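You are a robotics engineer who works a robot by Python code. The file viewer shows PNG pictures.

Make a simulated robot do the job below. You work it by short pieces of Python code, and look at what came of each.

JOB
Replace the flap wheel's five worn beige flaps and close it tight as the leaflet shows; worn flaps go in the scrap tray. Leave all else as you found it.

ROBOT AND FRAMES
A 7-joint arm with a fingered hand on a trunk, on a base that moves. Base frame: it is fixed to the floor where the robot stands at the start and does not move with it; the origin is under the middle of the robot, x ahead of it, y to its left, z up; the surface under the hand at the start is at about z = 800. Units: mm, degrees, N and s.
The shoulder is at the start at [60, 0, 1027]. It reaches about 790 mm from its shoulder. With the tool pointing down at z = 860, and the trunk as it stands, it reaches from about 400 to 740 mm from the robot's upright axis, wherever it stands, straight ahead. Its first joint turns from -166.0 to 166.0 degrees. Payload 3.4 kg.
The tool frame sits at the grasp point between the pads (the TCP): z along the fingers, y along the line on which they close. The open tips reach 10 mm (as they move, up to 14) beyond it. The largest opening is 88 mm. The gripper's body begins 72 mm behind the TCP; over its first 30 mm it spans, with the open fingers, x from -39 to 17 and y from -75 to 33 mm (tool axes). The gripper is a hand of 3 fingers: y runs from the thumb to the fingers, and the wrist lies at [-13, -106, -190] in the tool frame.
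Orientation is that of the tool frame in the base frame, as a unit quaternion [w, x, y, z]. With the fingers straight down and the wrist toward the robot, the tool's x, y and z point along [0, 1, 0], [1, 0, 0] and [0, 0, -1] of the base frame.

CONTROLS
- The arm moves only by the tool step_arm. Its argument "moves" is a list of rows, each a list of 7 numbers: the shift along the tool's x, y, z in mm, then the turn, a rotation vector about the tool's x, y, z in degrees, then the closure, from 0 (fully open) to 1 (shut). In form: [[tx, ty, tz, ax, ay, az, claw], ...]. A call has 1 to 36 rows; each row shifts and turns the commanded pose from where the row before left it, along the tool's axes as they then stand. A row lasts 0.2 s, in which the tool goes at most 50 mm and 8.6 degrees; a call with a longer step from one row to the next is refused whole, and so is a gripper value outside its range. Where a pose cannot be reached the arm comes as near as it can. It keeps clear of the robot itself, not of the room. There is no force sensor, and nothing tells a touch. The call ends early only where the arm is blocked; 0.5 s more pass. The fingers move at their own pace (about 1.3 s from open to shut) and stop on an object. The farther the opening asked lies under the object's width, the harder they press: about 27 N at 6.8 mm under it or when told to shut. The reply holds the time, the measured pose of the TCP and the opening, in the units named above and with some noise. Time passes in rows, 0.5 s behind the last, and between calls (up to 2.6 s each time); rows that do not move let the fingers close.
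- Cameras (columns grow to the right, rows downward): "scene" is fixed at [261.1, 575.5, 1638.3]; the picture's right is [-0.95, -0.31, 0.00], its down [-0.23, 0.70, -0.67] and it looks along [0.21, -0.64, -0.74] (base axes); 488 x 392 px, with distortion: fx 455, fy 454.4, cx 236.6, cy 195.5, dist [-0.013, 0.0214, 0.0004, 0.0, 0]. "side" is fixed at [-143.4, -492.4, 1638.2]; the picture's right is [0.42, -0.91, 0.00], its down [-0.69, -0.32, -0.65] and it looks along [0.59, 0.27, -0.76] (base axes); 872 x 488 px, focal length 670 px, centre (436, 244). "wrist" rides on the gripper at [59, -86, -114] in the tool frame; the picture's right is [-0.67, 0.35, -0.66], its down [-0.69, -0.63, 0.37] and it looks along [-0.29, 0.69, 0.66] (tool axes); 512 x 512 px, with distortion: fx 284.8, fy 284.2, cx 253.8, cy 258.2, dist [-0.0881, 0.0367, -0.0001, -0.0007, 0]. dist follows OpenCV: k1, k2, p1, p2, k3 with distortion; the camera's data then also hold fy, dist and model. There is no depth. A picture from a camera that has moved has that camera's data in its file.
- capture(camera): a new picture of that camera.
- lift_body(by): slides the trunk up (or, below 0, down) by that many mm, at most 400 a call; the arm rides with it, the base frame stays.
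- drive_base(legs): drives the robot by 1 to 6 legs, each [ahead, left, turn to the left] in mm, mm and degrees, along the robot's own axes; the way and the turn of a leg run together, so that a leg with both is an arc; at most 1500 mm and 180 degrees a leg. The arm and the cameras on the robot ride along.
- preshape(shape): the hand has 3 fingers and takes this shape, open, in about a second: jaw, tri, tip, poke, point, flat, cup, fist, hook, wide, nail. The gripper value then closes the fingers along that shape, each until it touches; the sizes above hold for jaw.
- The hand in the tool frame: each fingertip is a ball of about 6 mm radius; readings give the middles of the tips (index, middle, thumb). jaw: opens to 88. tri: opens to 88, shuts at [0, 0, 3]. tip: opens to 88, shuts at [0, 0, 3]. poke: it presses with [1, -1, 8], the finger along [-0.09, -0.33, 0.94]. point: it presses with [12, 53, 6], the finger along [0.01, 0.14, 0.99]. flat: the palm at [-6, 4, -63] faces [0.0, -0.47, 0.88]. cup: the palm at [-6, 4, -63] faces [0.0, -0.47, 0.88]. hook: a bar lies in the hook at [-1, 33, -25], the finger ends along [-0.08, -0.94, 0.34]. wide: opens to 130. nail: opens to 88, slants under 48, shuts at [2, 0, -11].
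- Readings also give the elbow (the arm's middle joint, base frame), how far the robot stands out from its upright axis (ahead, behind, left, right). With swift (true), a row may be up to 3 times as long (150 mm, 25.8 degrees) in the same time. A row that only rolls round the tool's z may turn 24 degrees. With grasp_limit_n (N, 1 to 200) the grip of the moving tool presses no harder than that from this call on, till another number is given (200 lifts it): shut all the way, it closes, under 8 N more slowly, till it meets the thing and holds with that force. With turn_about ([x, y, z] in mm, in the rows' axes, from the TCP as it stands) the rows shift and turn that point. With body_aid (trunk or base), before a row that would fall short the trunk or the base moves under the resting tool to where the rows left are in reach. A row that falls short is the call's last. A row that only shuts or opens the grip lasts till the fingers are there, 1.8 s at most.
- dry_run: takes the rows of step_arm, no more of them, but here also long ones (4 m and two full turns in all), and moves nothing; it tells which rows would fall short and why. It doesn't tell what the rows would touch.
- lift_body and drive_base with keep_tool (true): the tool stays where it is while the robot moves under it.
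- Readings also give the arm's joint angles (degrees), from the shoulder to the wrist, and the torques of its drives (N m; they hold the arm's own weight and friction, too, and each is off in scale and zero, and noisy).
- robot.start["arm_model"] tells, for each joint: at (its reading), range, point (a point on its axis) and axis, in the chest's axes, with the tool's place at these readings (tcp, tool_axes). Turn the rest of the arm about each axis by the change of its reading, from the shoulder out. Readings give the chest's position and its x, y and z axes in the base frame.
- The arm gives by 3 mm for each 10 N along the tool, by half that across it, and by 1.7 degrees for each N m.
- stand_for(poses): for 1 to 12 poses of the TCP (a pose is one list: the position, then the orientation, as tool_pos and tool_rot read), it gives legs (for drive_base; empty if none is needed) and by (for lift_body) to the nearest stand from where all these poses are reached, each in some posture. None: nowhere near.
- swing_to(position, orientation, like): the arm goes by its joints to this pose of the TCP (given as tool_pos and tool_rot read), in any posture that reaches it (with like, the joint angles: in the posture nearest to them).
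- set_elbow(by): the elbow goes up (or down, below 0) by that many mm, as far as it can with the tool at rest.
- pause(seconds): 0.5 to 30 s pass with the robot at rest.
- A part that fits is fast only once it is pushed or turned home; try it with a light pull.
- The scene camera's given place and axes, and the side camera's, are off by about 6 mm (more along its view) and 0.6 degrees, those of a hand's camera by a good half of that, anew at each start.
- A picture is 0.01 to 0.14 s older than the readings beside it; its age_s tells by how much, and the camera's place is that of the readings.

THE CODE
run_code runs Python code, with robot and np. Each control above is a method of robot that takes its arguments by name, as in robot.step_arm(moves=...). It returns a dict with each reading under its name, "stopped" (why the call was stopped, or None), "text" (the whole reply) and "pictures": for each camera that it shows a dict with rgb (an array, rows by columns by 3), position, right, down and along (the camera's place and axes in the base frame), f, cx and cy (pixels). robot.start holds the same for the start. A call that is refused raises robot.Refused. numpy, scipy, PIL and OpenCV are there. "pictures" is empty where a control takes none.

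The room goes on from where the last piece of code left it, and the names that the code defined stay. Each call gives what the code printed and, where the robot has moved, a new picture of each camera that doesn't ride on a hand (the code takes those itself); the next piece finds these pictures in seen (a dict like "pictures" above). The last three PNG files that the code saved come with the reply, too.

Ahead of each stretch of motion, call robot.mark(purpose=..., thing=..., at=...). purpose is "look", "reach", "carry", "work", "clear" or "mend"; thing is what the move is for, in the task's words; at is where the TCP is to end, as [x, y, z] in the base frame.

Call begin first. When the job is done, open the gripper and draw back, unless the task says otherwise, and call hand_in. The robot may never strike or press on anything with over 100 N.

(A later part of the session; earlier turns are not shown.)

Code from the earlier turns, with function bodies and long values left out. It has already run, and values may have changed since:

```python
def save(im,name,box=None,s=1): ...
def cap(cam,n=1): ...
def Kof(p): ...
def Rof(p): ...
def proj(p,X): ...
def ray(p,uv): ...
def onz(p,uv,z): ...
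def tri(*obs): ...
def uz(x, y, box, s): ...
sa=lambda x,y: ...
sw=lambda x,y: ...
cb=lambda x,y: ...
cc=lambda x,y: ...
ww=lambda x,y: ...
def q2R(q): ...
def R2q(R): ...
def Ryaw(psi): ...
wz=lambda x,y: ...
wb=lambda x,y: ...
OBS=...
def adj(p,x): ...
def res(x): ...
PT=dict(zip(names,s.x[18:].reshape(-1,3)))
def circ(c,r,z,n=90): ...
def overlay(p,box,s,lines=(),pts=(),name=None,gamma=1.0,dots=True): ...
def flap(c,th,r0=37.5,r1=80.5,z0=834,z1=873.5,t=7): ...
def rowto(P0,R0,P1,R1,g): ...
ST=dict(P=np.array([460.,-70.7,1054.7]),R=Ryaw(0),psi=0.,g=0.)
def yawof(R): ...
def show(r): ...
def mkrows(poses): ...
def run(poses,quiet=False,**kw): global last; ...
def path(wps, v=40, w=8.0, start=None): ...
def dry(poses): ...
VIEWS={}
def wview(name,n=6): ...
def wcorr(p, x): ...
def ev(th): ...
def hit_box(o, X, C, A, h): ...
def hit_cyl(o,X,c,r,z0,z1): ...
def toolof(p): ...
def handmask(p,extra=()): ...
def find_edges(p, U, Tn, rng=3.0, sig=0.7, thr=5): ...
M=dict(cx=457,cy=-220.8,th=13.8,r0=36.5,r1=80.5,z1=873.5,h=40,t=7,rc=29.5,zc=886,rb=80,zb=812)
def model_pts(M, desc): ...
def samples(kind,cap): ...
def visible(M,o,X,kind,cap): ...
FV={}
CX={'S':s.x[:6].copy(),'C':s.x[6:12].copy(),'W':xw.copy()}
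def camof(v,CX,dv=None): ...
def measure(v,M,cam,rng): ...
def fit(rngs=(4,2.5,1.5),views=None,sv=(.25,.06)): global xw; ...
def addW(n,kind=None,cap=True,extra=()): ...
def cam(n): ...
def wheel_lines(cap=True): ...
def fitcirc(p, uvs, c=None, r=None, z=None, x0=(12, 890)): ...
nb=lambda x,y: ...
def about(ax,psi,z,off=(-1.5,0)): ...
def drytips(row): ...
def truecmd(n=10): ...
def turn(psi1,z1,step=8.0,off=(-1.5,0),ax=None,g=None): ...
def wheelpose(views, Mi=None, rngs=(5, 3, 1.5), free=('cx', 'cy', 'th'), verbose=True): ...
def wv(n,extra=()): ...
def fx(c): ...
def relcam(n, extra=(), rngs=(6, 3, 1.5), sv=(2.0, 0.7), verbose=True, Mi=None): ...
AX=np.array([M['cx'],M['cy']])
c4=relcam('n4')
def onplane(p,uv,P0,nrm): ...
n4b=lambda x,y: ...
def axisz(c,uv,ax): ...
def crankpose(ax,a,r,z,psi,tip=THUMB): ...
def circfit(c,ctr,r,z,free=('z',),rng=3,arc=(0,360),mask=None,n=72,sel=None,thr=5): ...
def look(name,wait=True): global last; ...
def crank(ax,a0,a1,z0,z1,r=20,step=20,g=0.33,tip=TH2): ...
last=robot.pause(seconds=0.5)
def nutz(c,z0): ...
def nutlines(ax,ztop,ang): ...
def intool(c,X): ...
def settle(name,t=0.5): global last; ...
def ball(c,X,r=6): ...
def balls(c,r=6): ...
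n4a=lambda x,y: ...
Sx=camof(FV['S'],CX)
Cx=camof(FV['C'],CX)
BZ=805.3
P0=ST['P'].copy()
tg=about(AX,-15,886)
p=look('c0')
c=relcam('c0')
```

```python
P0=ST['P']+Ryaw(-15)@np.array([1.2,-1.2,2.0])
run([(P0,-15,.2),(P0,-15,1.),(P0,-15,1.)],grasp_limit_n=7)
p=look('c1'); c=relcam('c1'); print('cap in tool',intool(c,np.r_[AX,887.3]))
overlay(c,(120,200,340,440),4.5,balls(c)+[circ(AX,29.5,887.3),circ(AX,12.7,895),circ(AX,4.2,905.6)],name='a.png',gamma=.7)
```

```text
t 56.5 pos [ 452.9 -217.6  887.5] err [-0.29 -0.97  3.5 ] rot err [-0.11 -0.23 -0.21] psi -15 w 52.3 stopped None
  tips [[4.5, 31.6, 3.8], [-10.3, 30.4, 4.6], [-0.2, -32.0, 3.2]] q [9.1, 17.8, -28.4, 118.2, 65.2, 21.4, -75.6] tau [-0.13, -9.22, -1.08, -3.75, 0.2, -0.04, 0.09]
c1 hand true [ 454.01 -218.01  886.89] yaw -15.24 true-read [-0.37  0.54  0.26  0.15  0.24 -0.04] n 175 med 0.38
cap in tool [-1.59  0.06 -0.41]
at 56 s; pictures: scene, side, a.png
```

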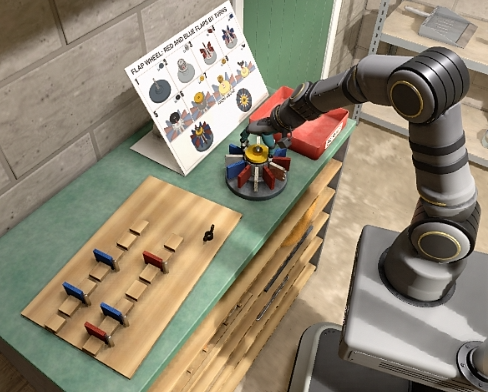

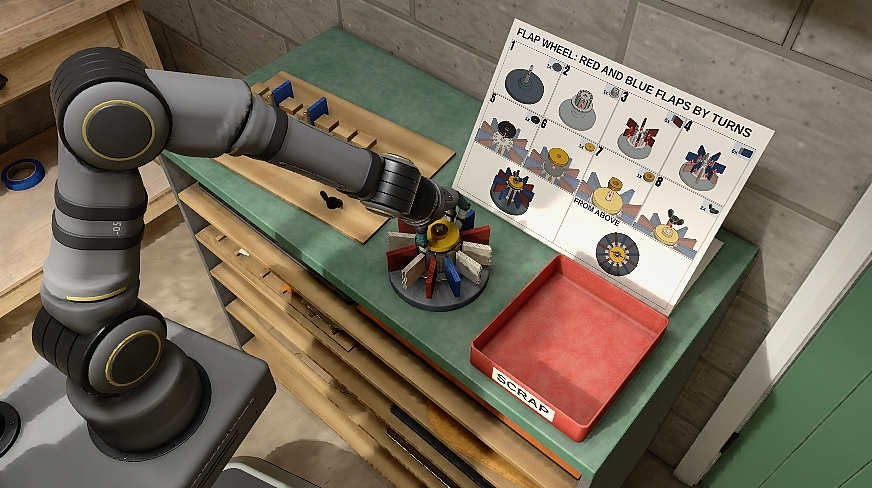

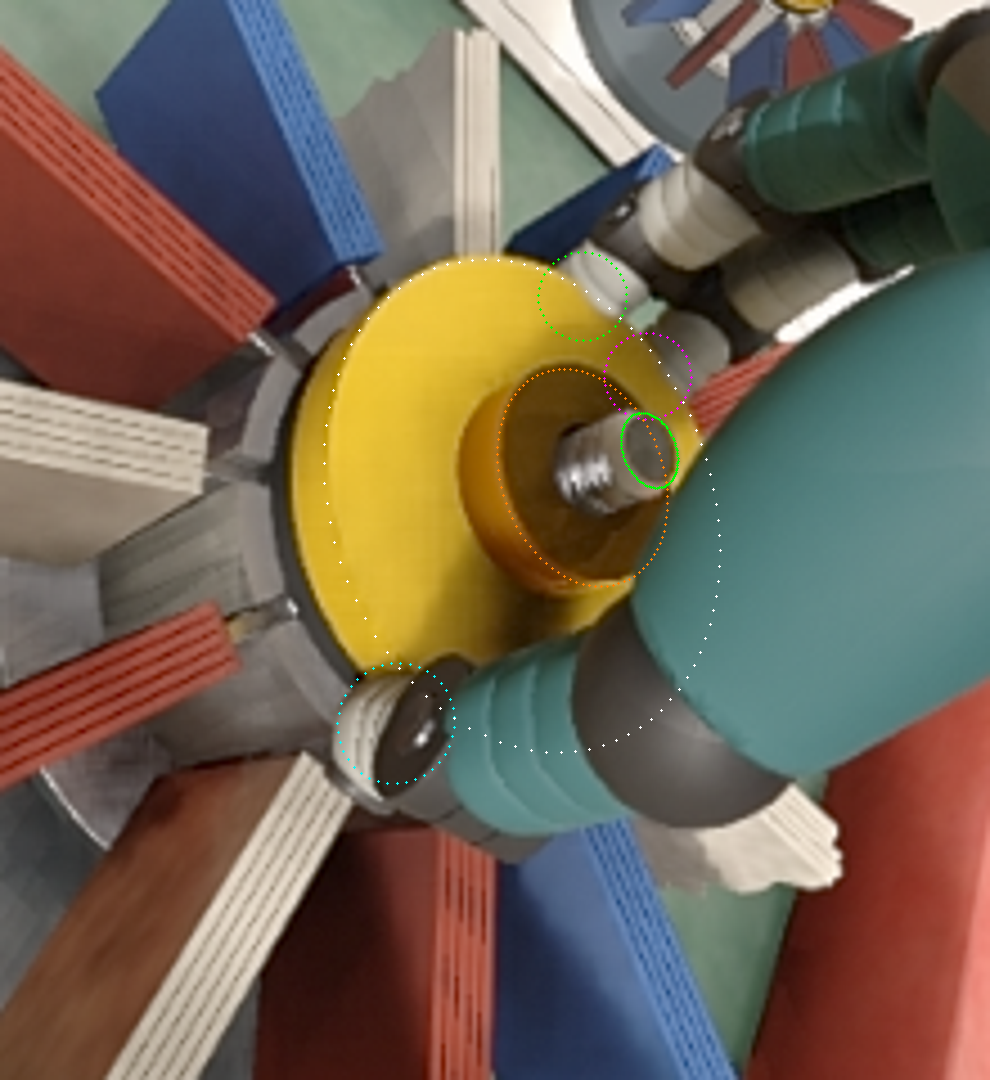

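```python
P0=ST['P'].copy()
robot.mark(purpose='carry',thing='yellow cap with spacer',at=list(P0+[0,0,38]))
run([(P0+[0,0,z],-15,1.0) for z in(2,5,9,14,19,24,29,34,38)])
CAP=False
p=look('c2'); c=relcam('c2',extra=[[(170,250),(290,250),(290,375),(170,375)]])
overlay(c,(100,200,340,460),4.2,[circ(AX,29.5,878.5),circ(AX,4.2,905.6)],name='a.png',gamma=.7)
```

```text
t 59.1 pos [ 453.1 -217.3  925.1] err [-0.09 -0.67  3.1 ] rot err [-0.11 -0.23 -0.21] psi -15 w 52.6 stopped None
  tips [[4.5, 31.6, 3.8], [-8.8, 30.7, 3.7], [1.7, -33.4, 2.7]] q [3.3, 13.3, -34.3, 116.3, 50.8, 24.7, -61.1] tau [-0.44, -9.79, -1.28, -3.99, 0.21, -0.22, 0.09]
c2 hand true [ 455.67 -217.27  923.65] yaw -15.3 true-read [ 0.56  0.34  0.06 -0.04  0.25 -0.13] n 159 med 0.29
at 59 s; pictures: scene, side, a.png
```

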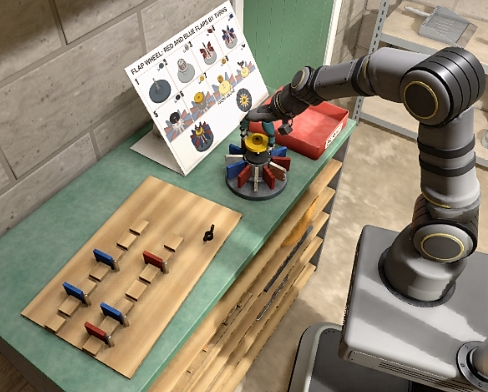

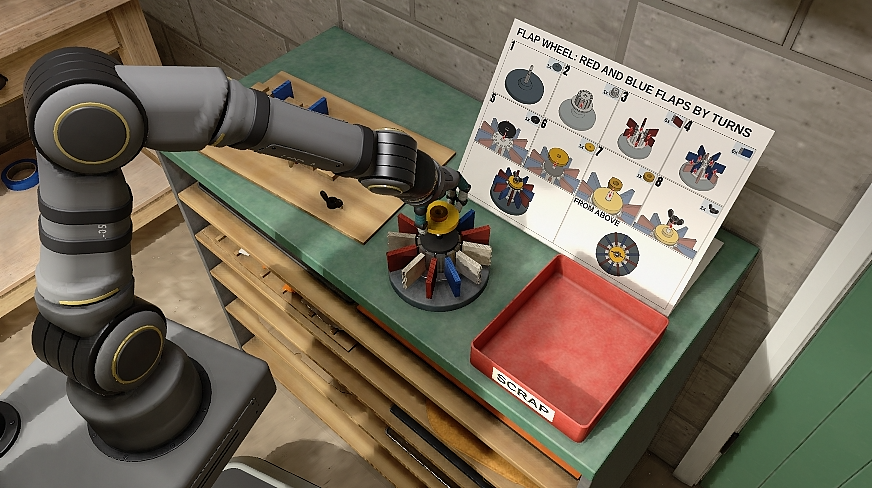

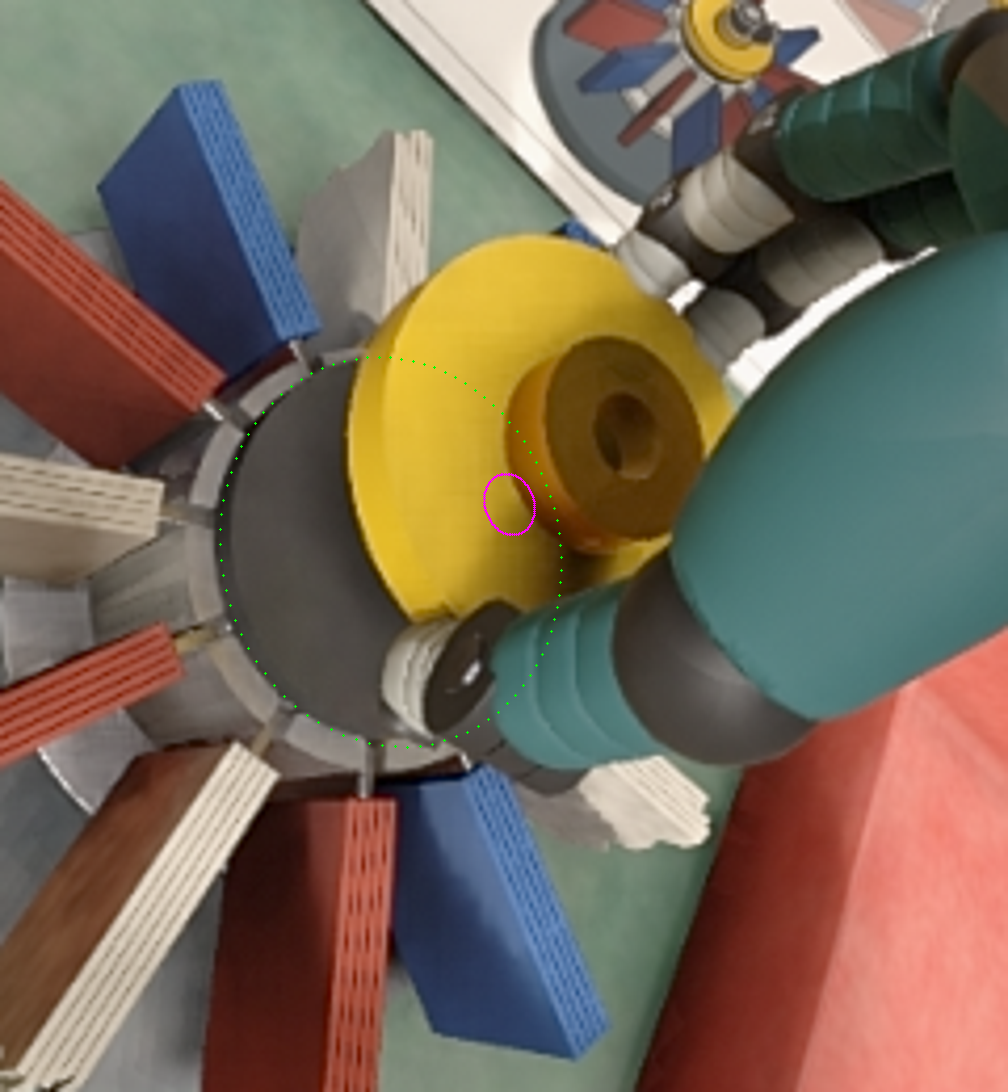

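```python
CAPP=np.array([560.,-52])
robot.mark(purpose='carry',thing='yellow cap with spacer',at=[560,-52,815])
run(path([((466,-200,926),-15,1,16),((545,-75,890),-12,1,32),((560,-52,835),-10,1,22),((560,-52,818),-10,1,10),((560,-52,813.3),-10,1,4)],v=32))
p=look('c3'); c=cam('c3'); T,R=toolof(p); print(T)
overlay(c,(100,200,340,460),4.2,[],name='a.png',gamma=.7)
```

```text
t 61.7 pos [560.  -51.5 818. ] err [0.  0.5 4.7] rot err [-0.35 -0.29 -0.46] psi -10.0 w 52.3 stopped None
  tips [[4.5, 31.6, 3.8], [-8.8, 30.1, 3.3], [-0.4, -33.1, 2.9]] q [-3.2, 34.2, -11.3, 106.9, 47.8, 3.3, -40.7] tau [0.42, -8.47, -1.63, -1.86, -0.07, -0.06, 0.03]
[561.8  -51.17 817.54]
at 62 s; pictures: scene, side, a.png
```

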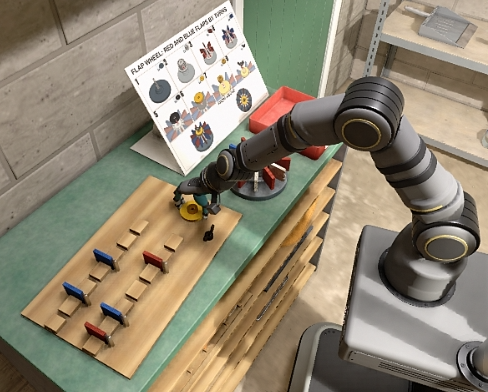

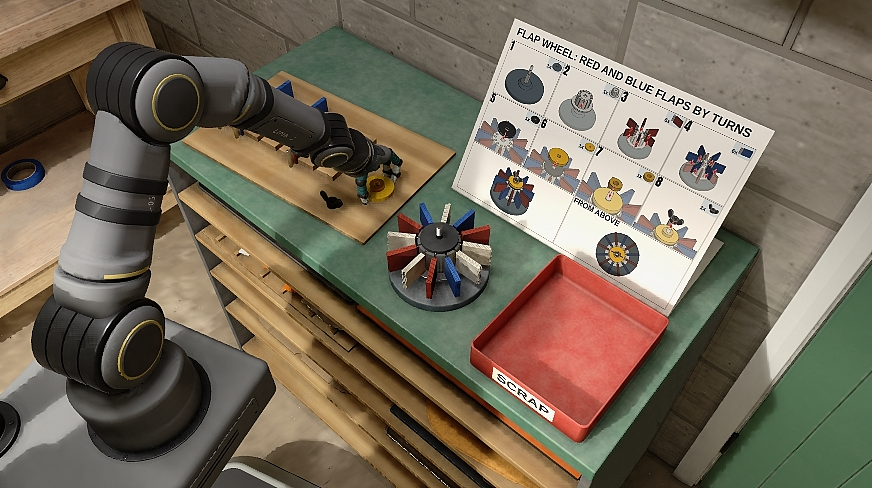

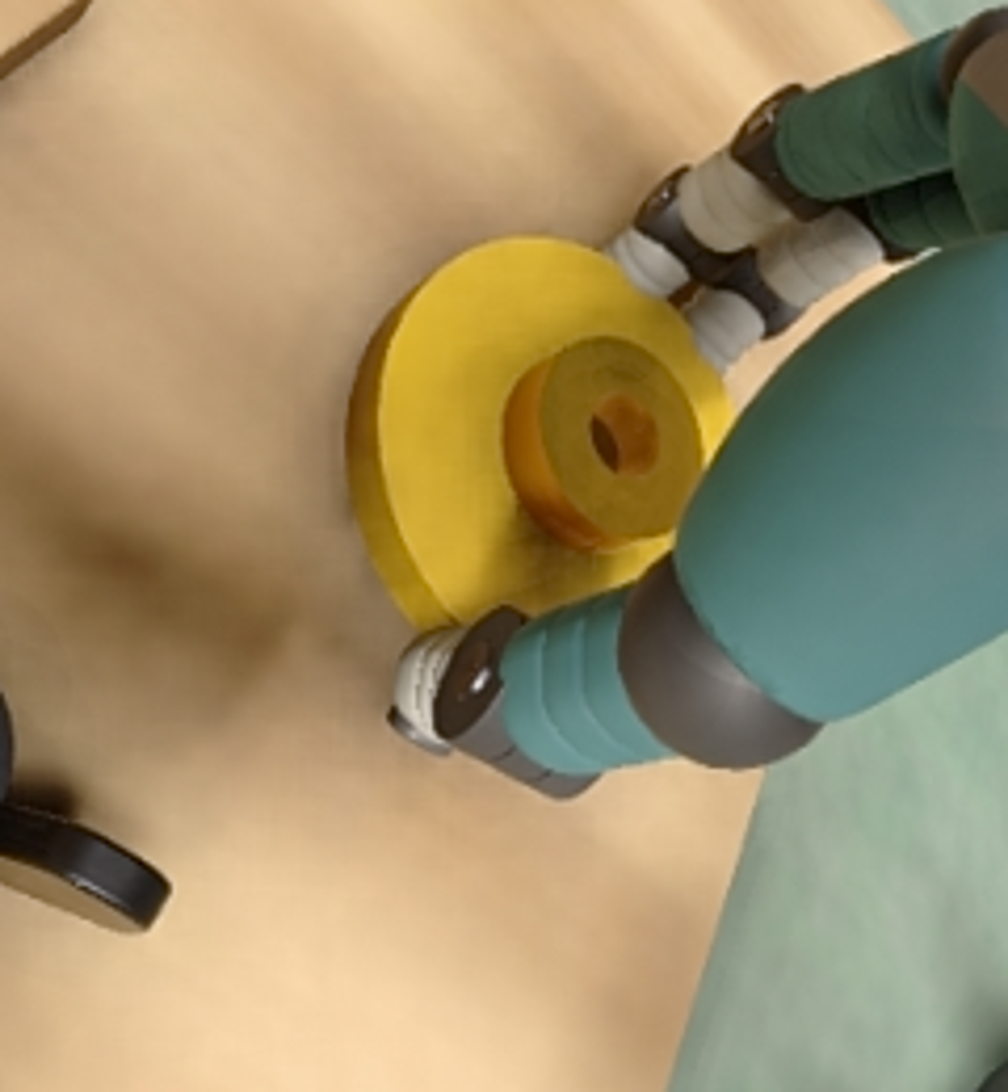

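```python
P0=ST['P'].copy()
robot.mark(purpose='clear',thing='yellow cap with spacer',at=[560,-52,845])
run([(P0+[0,0,.5],-10,.33),(P0+[0,0,2],-10,.25),(P0+[0,0,10],-10,.15),(P0+[0,0,32],-10,.12)],quiet=True)
p=look('c4'); save(p['rgb'],'b.png',(100,220,340,460),4)
tg=about(AX,-1,893)
robot.mark(purpose='reach',thing='black washer',at=list(about(AX,-1,880)))
run(path([((535,-100,905),-8,.12),(tg+[8,15,36],-2,.12,32),(tg,-1,.12,18)],v=42))
p=look('w0'); c=relcam('w0')
q1=circfit(c,AX,29.5,877.5,free=('z','r'),arc=(-60,110),n=50,rng=2.5)
overlay(c,(110,240,310,450),5,balls(c)+[circ(AX,q1['r'],q1['z']),circ(AX,33,873.6),circ(AX,4.2,905.6)],name='a.png',gamma=.6)
```

```text
t 66.6 pos [ 453.4 -218.   897.3] err [-0.28  0.05  4.3 ] rot err [-0.08 -0.24 -0.13] psi -1.0 w 74.5 stopped None
  tips [[4.2, 44.1, 2.5], [-9.1, 45.1, 2.1], [0.0, -45.2, 2.0]] q [16.3, 19.0, -24.6, 113.9, 63.3, 32.6, -87.2] tau [-0.37, -9.79, -0.58, -4.01, 0.37, -0.09, 0.12]
w0 hand true [ 454.29 -217.46  895.28] yaw -1.09 true-read [ 0.98 -0.93  0.27  0.22  0.29 -0.05] n 161 med 0.29
{'x': 453.65, 'y': -219.55, 'r': 29.32, 'z': 879.71} n 39 med 0.66
at 67 s; pictures: scene, side, b.png, a.png
```

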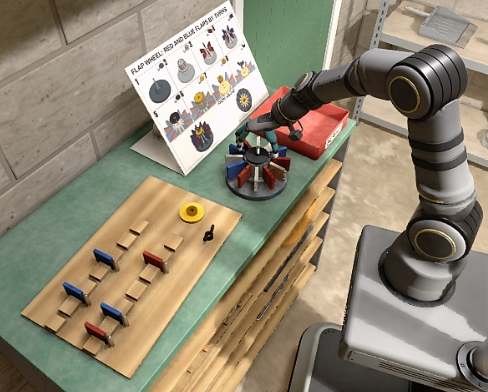

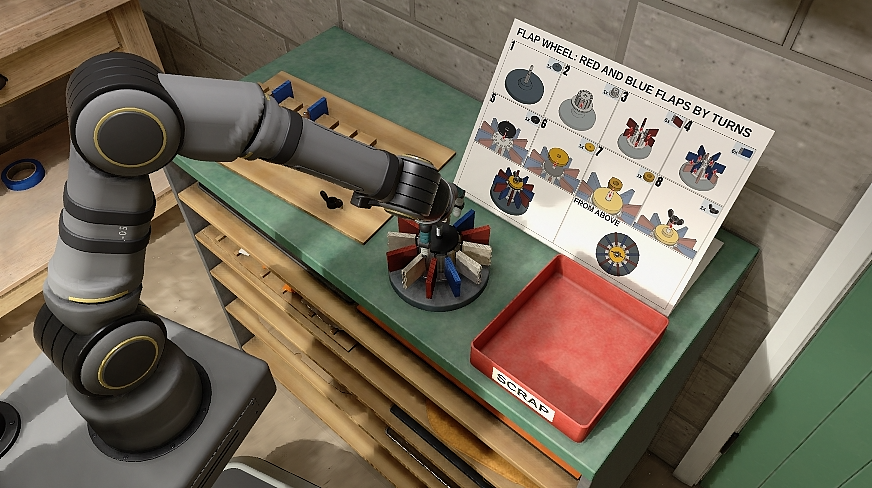

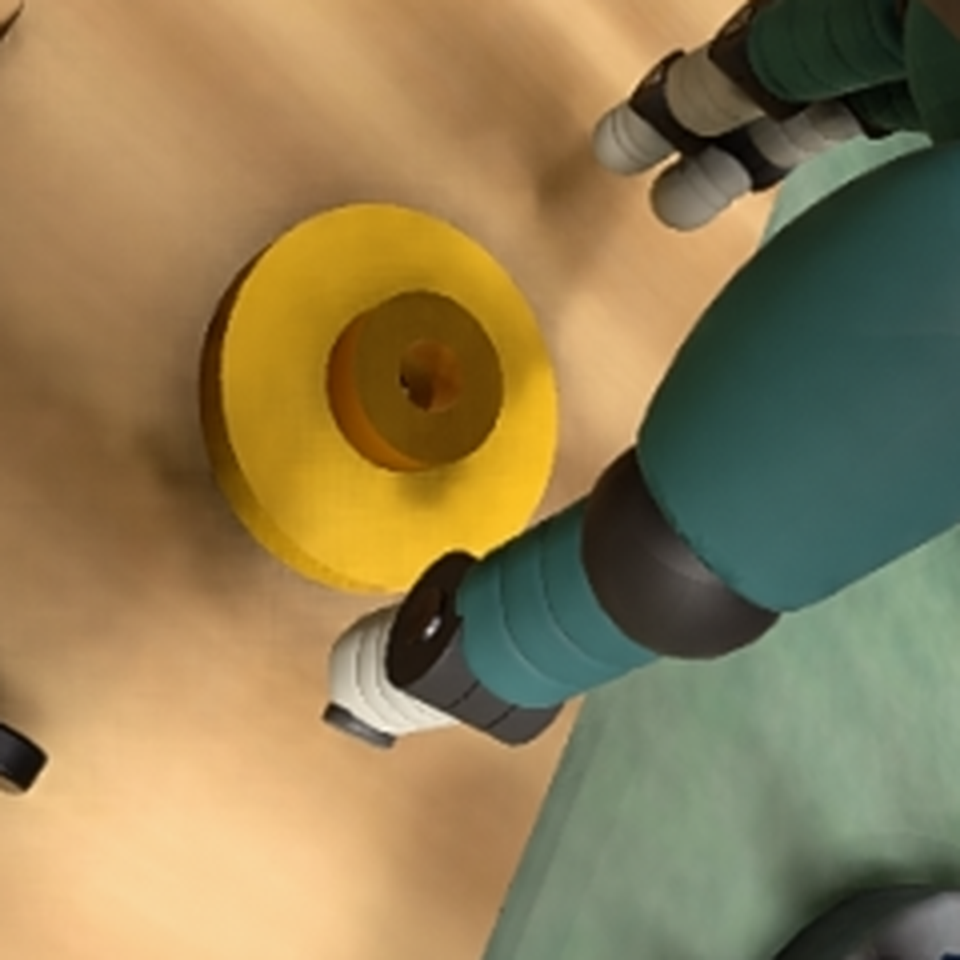

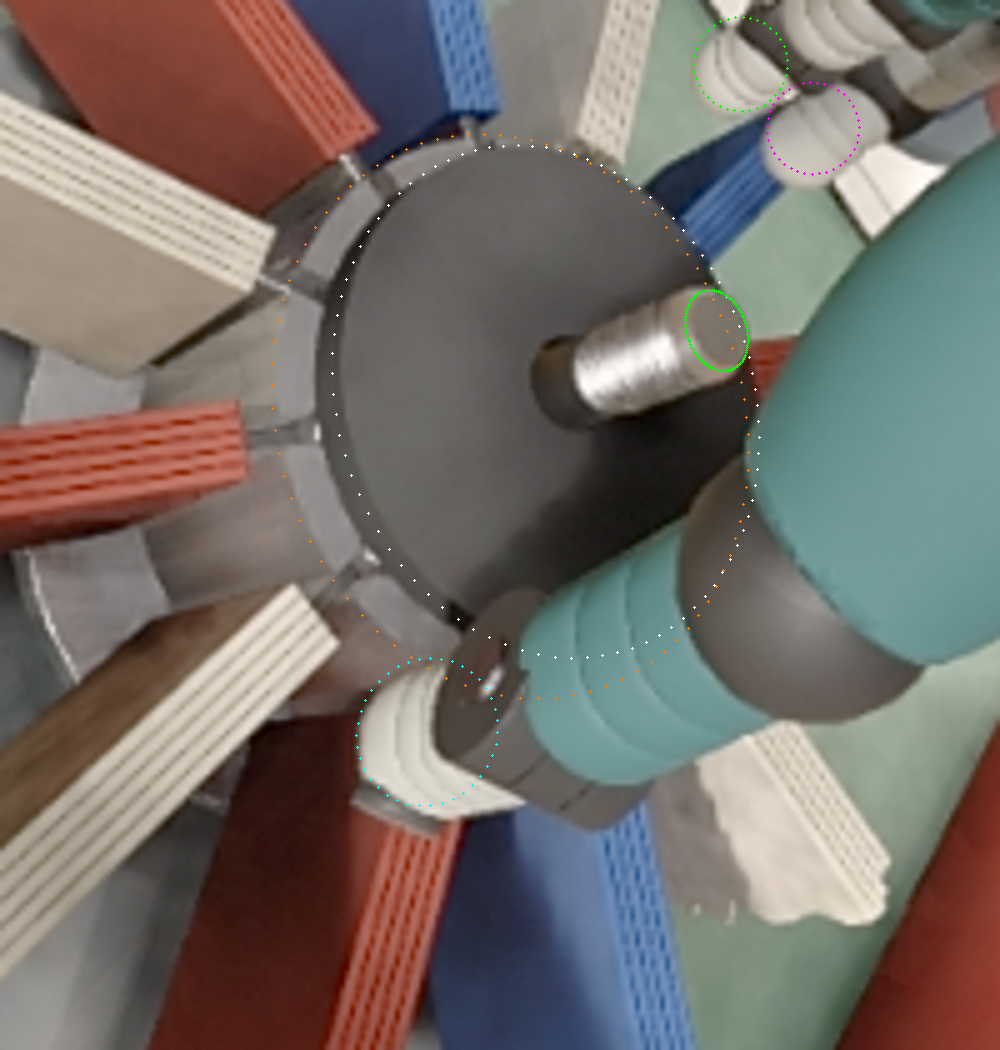

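```python
P0=ST['P']+[-.5,-.6,0]
run([(np.r_[P0[:2],z],-1,g) for z,g in[(886,.15),(881.5,.18),(880,.2),(880,1),(880,1)]],grasp_limit_n=6)
p=look('w1'); c=relcam('w1'); print('washer in tool',intool(c,np.r_[AX,880]))
overlay(c,(130,220,330,430),5,balls(c)+[circ(AX,29.4,880),circ(AX,4.2,905.6)],name='a.png',gamma=.6)
```

```text
t 69.2 pos [ 453.  -217.2  883.4] err [-0.18  1.45  3.4 ] rot err [-0.   -0.32 -0.13] psi -1 w 50.6 stopped None
  tips [[4.7, 31.0, 2.9], [-8.4, 32.1, 3.6], [-0.4, -31.6, 3.2]] q [17.6, 20.6, -23.3, 114.4, 66.7, 31.8, -90.9] tau [0.28, -8.64, -0.89, -2.57, -0.01, 0.04, 0.02]
w1 hand true [ 453.79 -217.56  883.1 ] yaw -1.04 true-read [ 1.34 -0.42  0.41  0.18  0.24 -0.06] n 148 med 0.38
washer in tool [-1.99 -0.1   3.1 ]
at 69 s; pictures: scene, side, a.png
```

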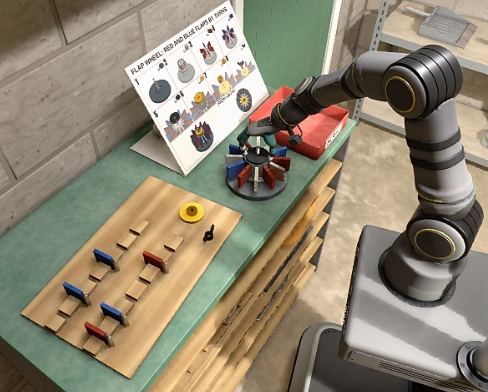

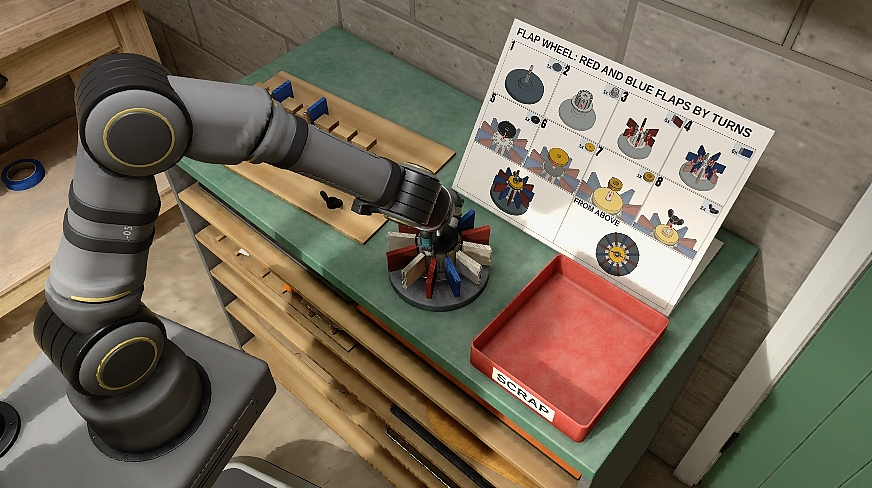

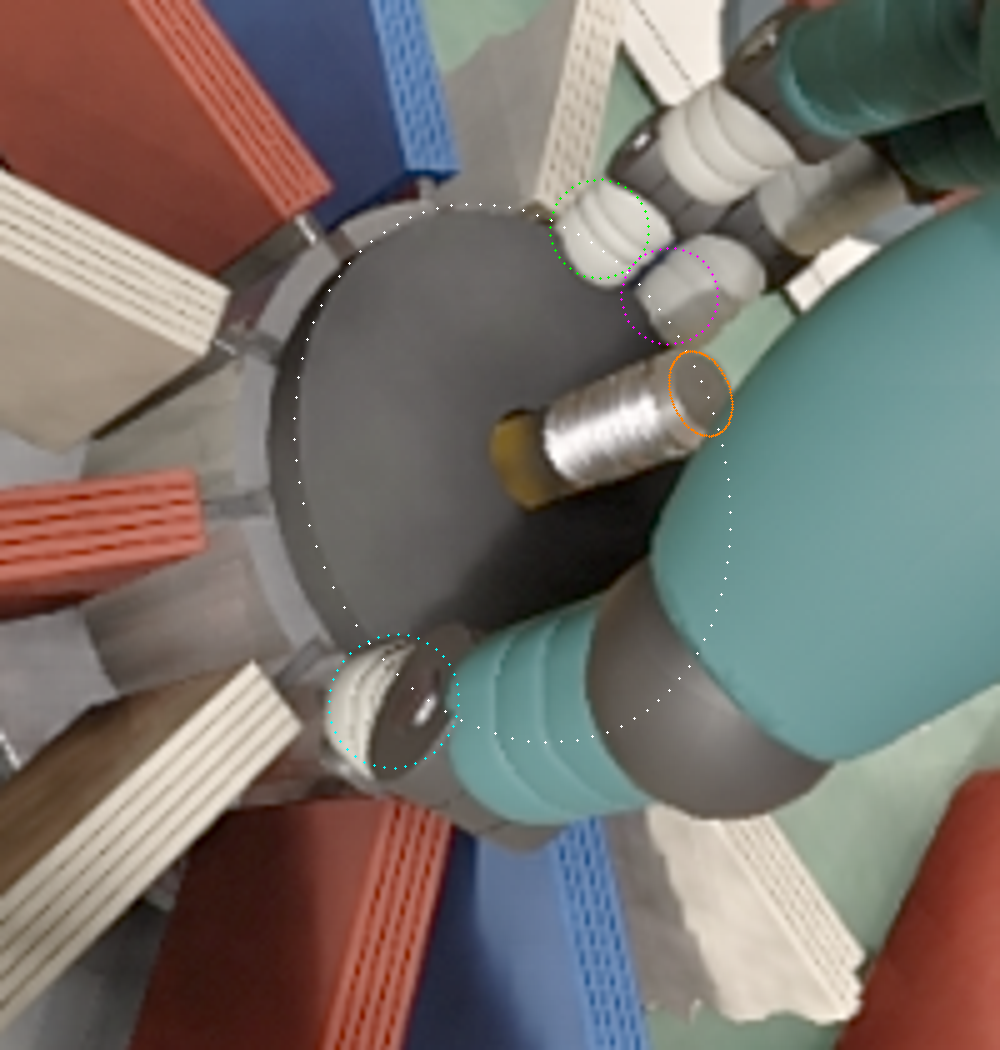

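```python
P0=ST['P'].copy()
robot.mark(purpose='carry',thing='black washer',at=list(P0+[0,0,42]))
run([(P0+[0,0,z],-1,1.0) for z in(2,4.5,8,12)])
p=look('w2'); c=relcam('w2'); dz=c['T'][2]-VIEWS['w1']['rel']['T'][2]
overlay(c,(130,220,330,430),5,balls(c)+[circ(AX,29.4,880+dz),circ(AX,4.2,905.6)],name='a.png',gamma=.6)
```

```text
t 70.5 pos [ 453.1 -218.7  894.6] err [-0.08 -0.05  2.6 ] rot err [-0.16 -0.16 -0.13] psi -1 w 50.7 stopped None
  tips [[6.0, 28.9, 2.6], [-9.0, 30.1, 2.8], [-0.4, -31.6, 3.2]] q [16.7, 19.3, -24.4, 113.7, 63.6, 32.7, -87.5] tau [-0.27, -11.31, -1.19, -3.44, 0.21, 0.02, 0.1]
w2 hand true [ 454.69 -218.75  894.01] yaw -1.1 true-read [ 1.2   0.68 -2.39  0.3   0.27  0.01] n 152 med 0.31
at 71 s; pictures: scene, side, a.png
```

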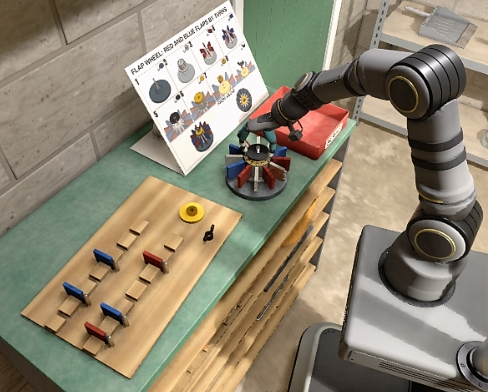

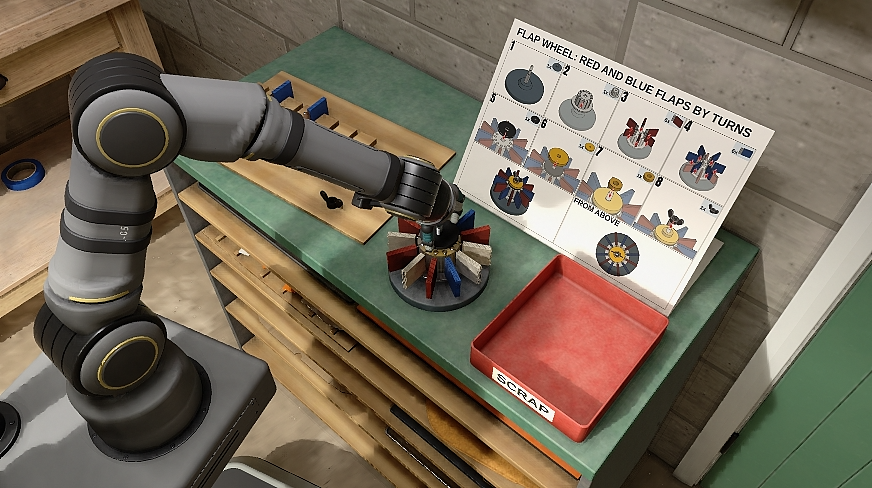

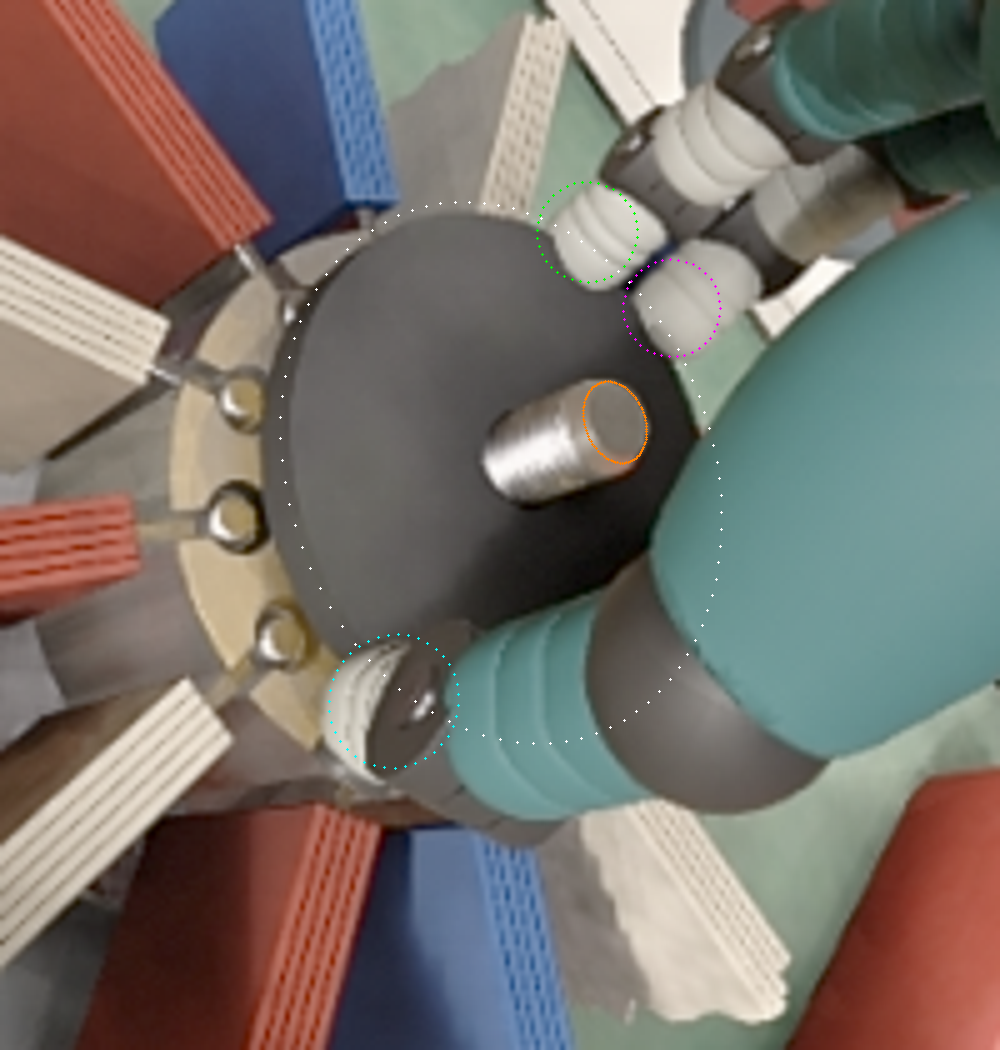

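```python
WASP=np.array([568.3,48.])
tg=about(WASP,-10,821.8,(-2,0))
robot.mark(purpose='carry',thing='black washer',at=list(tg))
run(path([(P0+[0,0,32],-1,1,7),(P0+[2,8,44],-1,1,12),((545,-50,895),-7,1,36),(tg+[0,0,22],-10,1,28),(tg+[0,0,5],-10,1,10),(tg,-10,1,4)],v=32))
p=look('w3'); c=cam('w3'); T,R=toolof(p); print(T)
overlay(c,(60,140,340,460),3.4,[circ(WASP,29.4,821.5)],name='a.png',gamma=.7)
```

```text
t 73.9 pos [570.   49.2 826.8] err [ 1.35 -0.77  5.  ] rot err [-0.01 -0.16  0.02] psi -10.0 w 49.9 stopped None
  tips [[6.0, 28.9, 2.6], [-9.0, 30.1, 2.8], [-0.2, -33.1, 3.4]] q [-36.0, 39.1, -33.8, 104.1, 39.7, 8.8, -12.5] tau [1.01, -9.49, -2.25, -2.23, 0.03, -0.18, -0.01]
[570.3   51.06 826.96]
at 74 s; pictures: scene, side, a.png
```

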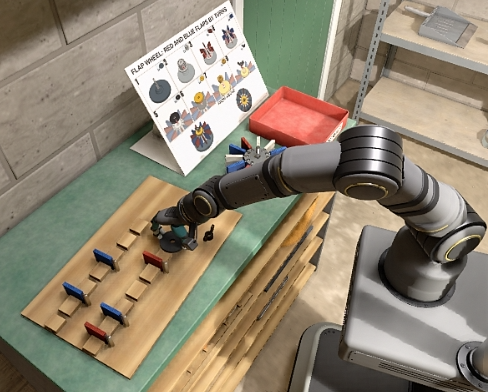

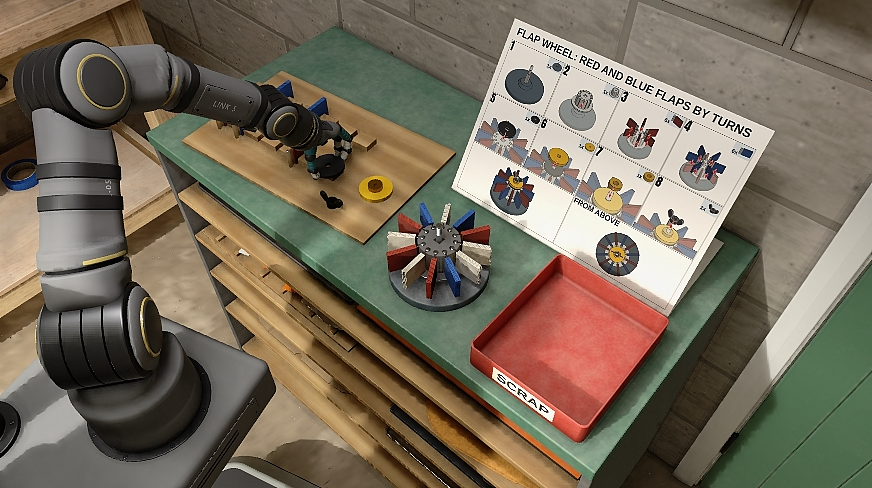

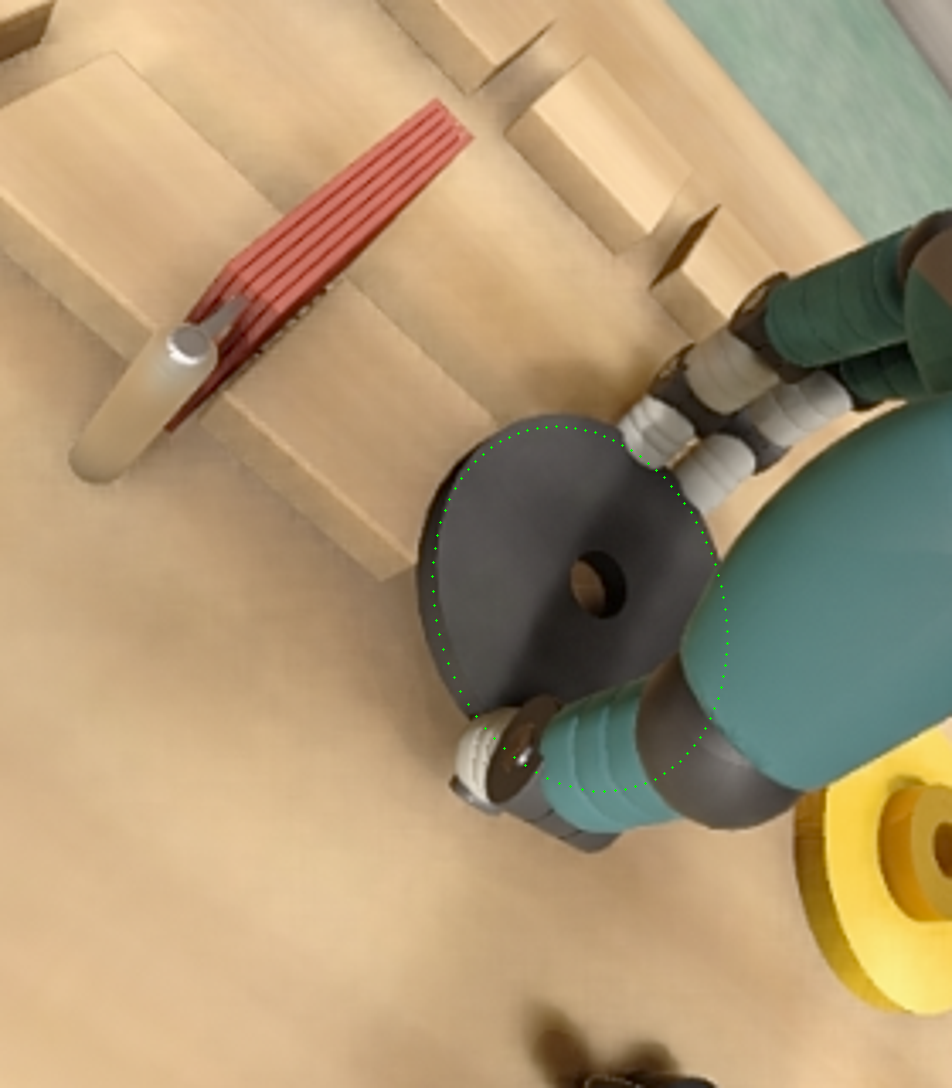

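```python
P0=ST['P'].copy()
robot.mark(purpose='clear',thing='black washer',at=list(P0+[0,0,35]))
run([(P0+[0,0,1],-10,.33),(P0+[0,0,3],-10,.25),(P0+[0,0,12],-10,.2),(P0+[0,0,35],-10,.2)],quiet=True)
p=look('w4'); save(p['rgb'],'b.png',(60,160,340,460),3)
def sth(k): return M['th']+30*k
def slotP(k,r,z): return np.r_[AX,z]+r*ev(sth(k))
tg=slotP(8,64,892)
robot.mark(purpose='reach',thing='worn flap',at=list(slotP(8,64,868)))
run(path([((540,-40,925),-12,.5),((470,-215,945),-15,.8),(tg+[3,10,30],-15.9,.82,28),(tg,-15.9,.82,16)],v=42))
p=settle('f8a'); c=relcam('f8a')
overlay(c,(40,110,340,440),3.3,balls(c)+wheel_lines(False),name='a.png',gamma=.7)
a=fx('S'); b=fx('C')
u=proj(a[1],c['T'])[0].astype(int); I1=overlay(a[1],(u[0]-40,u[1]-55,u[0]+40,u[1]+25),9,[ball(a[1],c['T']+c['R']@np.array(t)) for t in last['fingertips']],gamma=.7)
u=proj(b[1],c['T'])[0].astype(int); I2=overlay(b[1],(u[0]-30,u[1]-40,u[0]+30,u[1]+20),12,[ball(b[1],c['T']+c['R']@np.array(t)) for t in last['fingertips']],gamma=.7)
save(np.concatenate([I1,I2],1),'c.png')
```

```text
t 78.7 pos [ 434.3 -281.   894.2] err [-1.86  0.11  2.2 ] rot err [ 0.14 -0.18  0.05] psi -15.9 w 15.9 stopped None
  tips [[5.0, 13.6, 3.1], [-9.2, 13.6, 3.7], [0.1, -14.2, 1.9]] q [12.0, 23.7, -37.0, 111.3, 68.7, 31.9, -82.0] tau [0.35, -10.33, -1.56, -3.35, 0.35, -0.13, 0.05]
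t 79.2 pos [ 434.2 -280.8  894.3] err [-1.96  0.31  2.3 ] rot err [ 0.14 -0.18  0.05] psi -15.9 w 15.9 stopped None
  tips [[5.0, 13.6, 3.1], [-9.2, 13.6, 3.7], [0.1, -14.2, 1.9]] q [12.0, 23.6, -37.0, 111.3, 68.7, 31.9, -81.9] tau [0.02, -10.88, -1.83, -3.82, 0.27, -0.03, 0.1]
f8a hand true [ 435.5  -280.89  893.89] yaw -15.84 true-read [ 0.98 -1.34 -0.53  0.13 -0.02  0.15] n 174 med 0.25
at 79 s; pictures: scene, side, b.png, a.png, c.png
```

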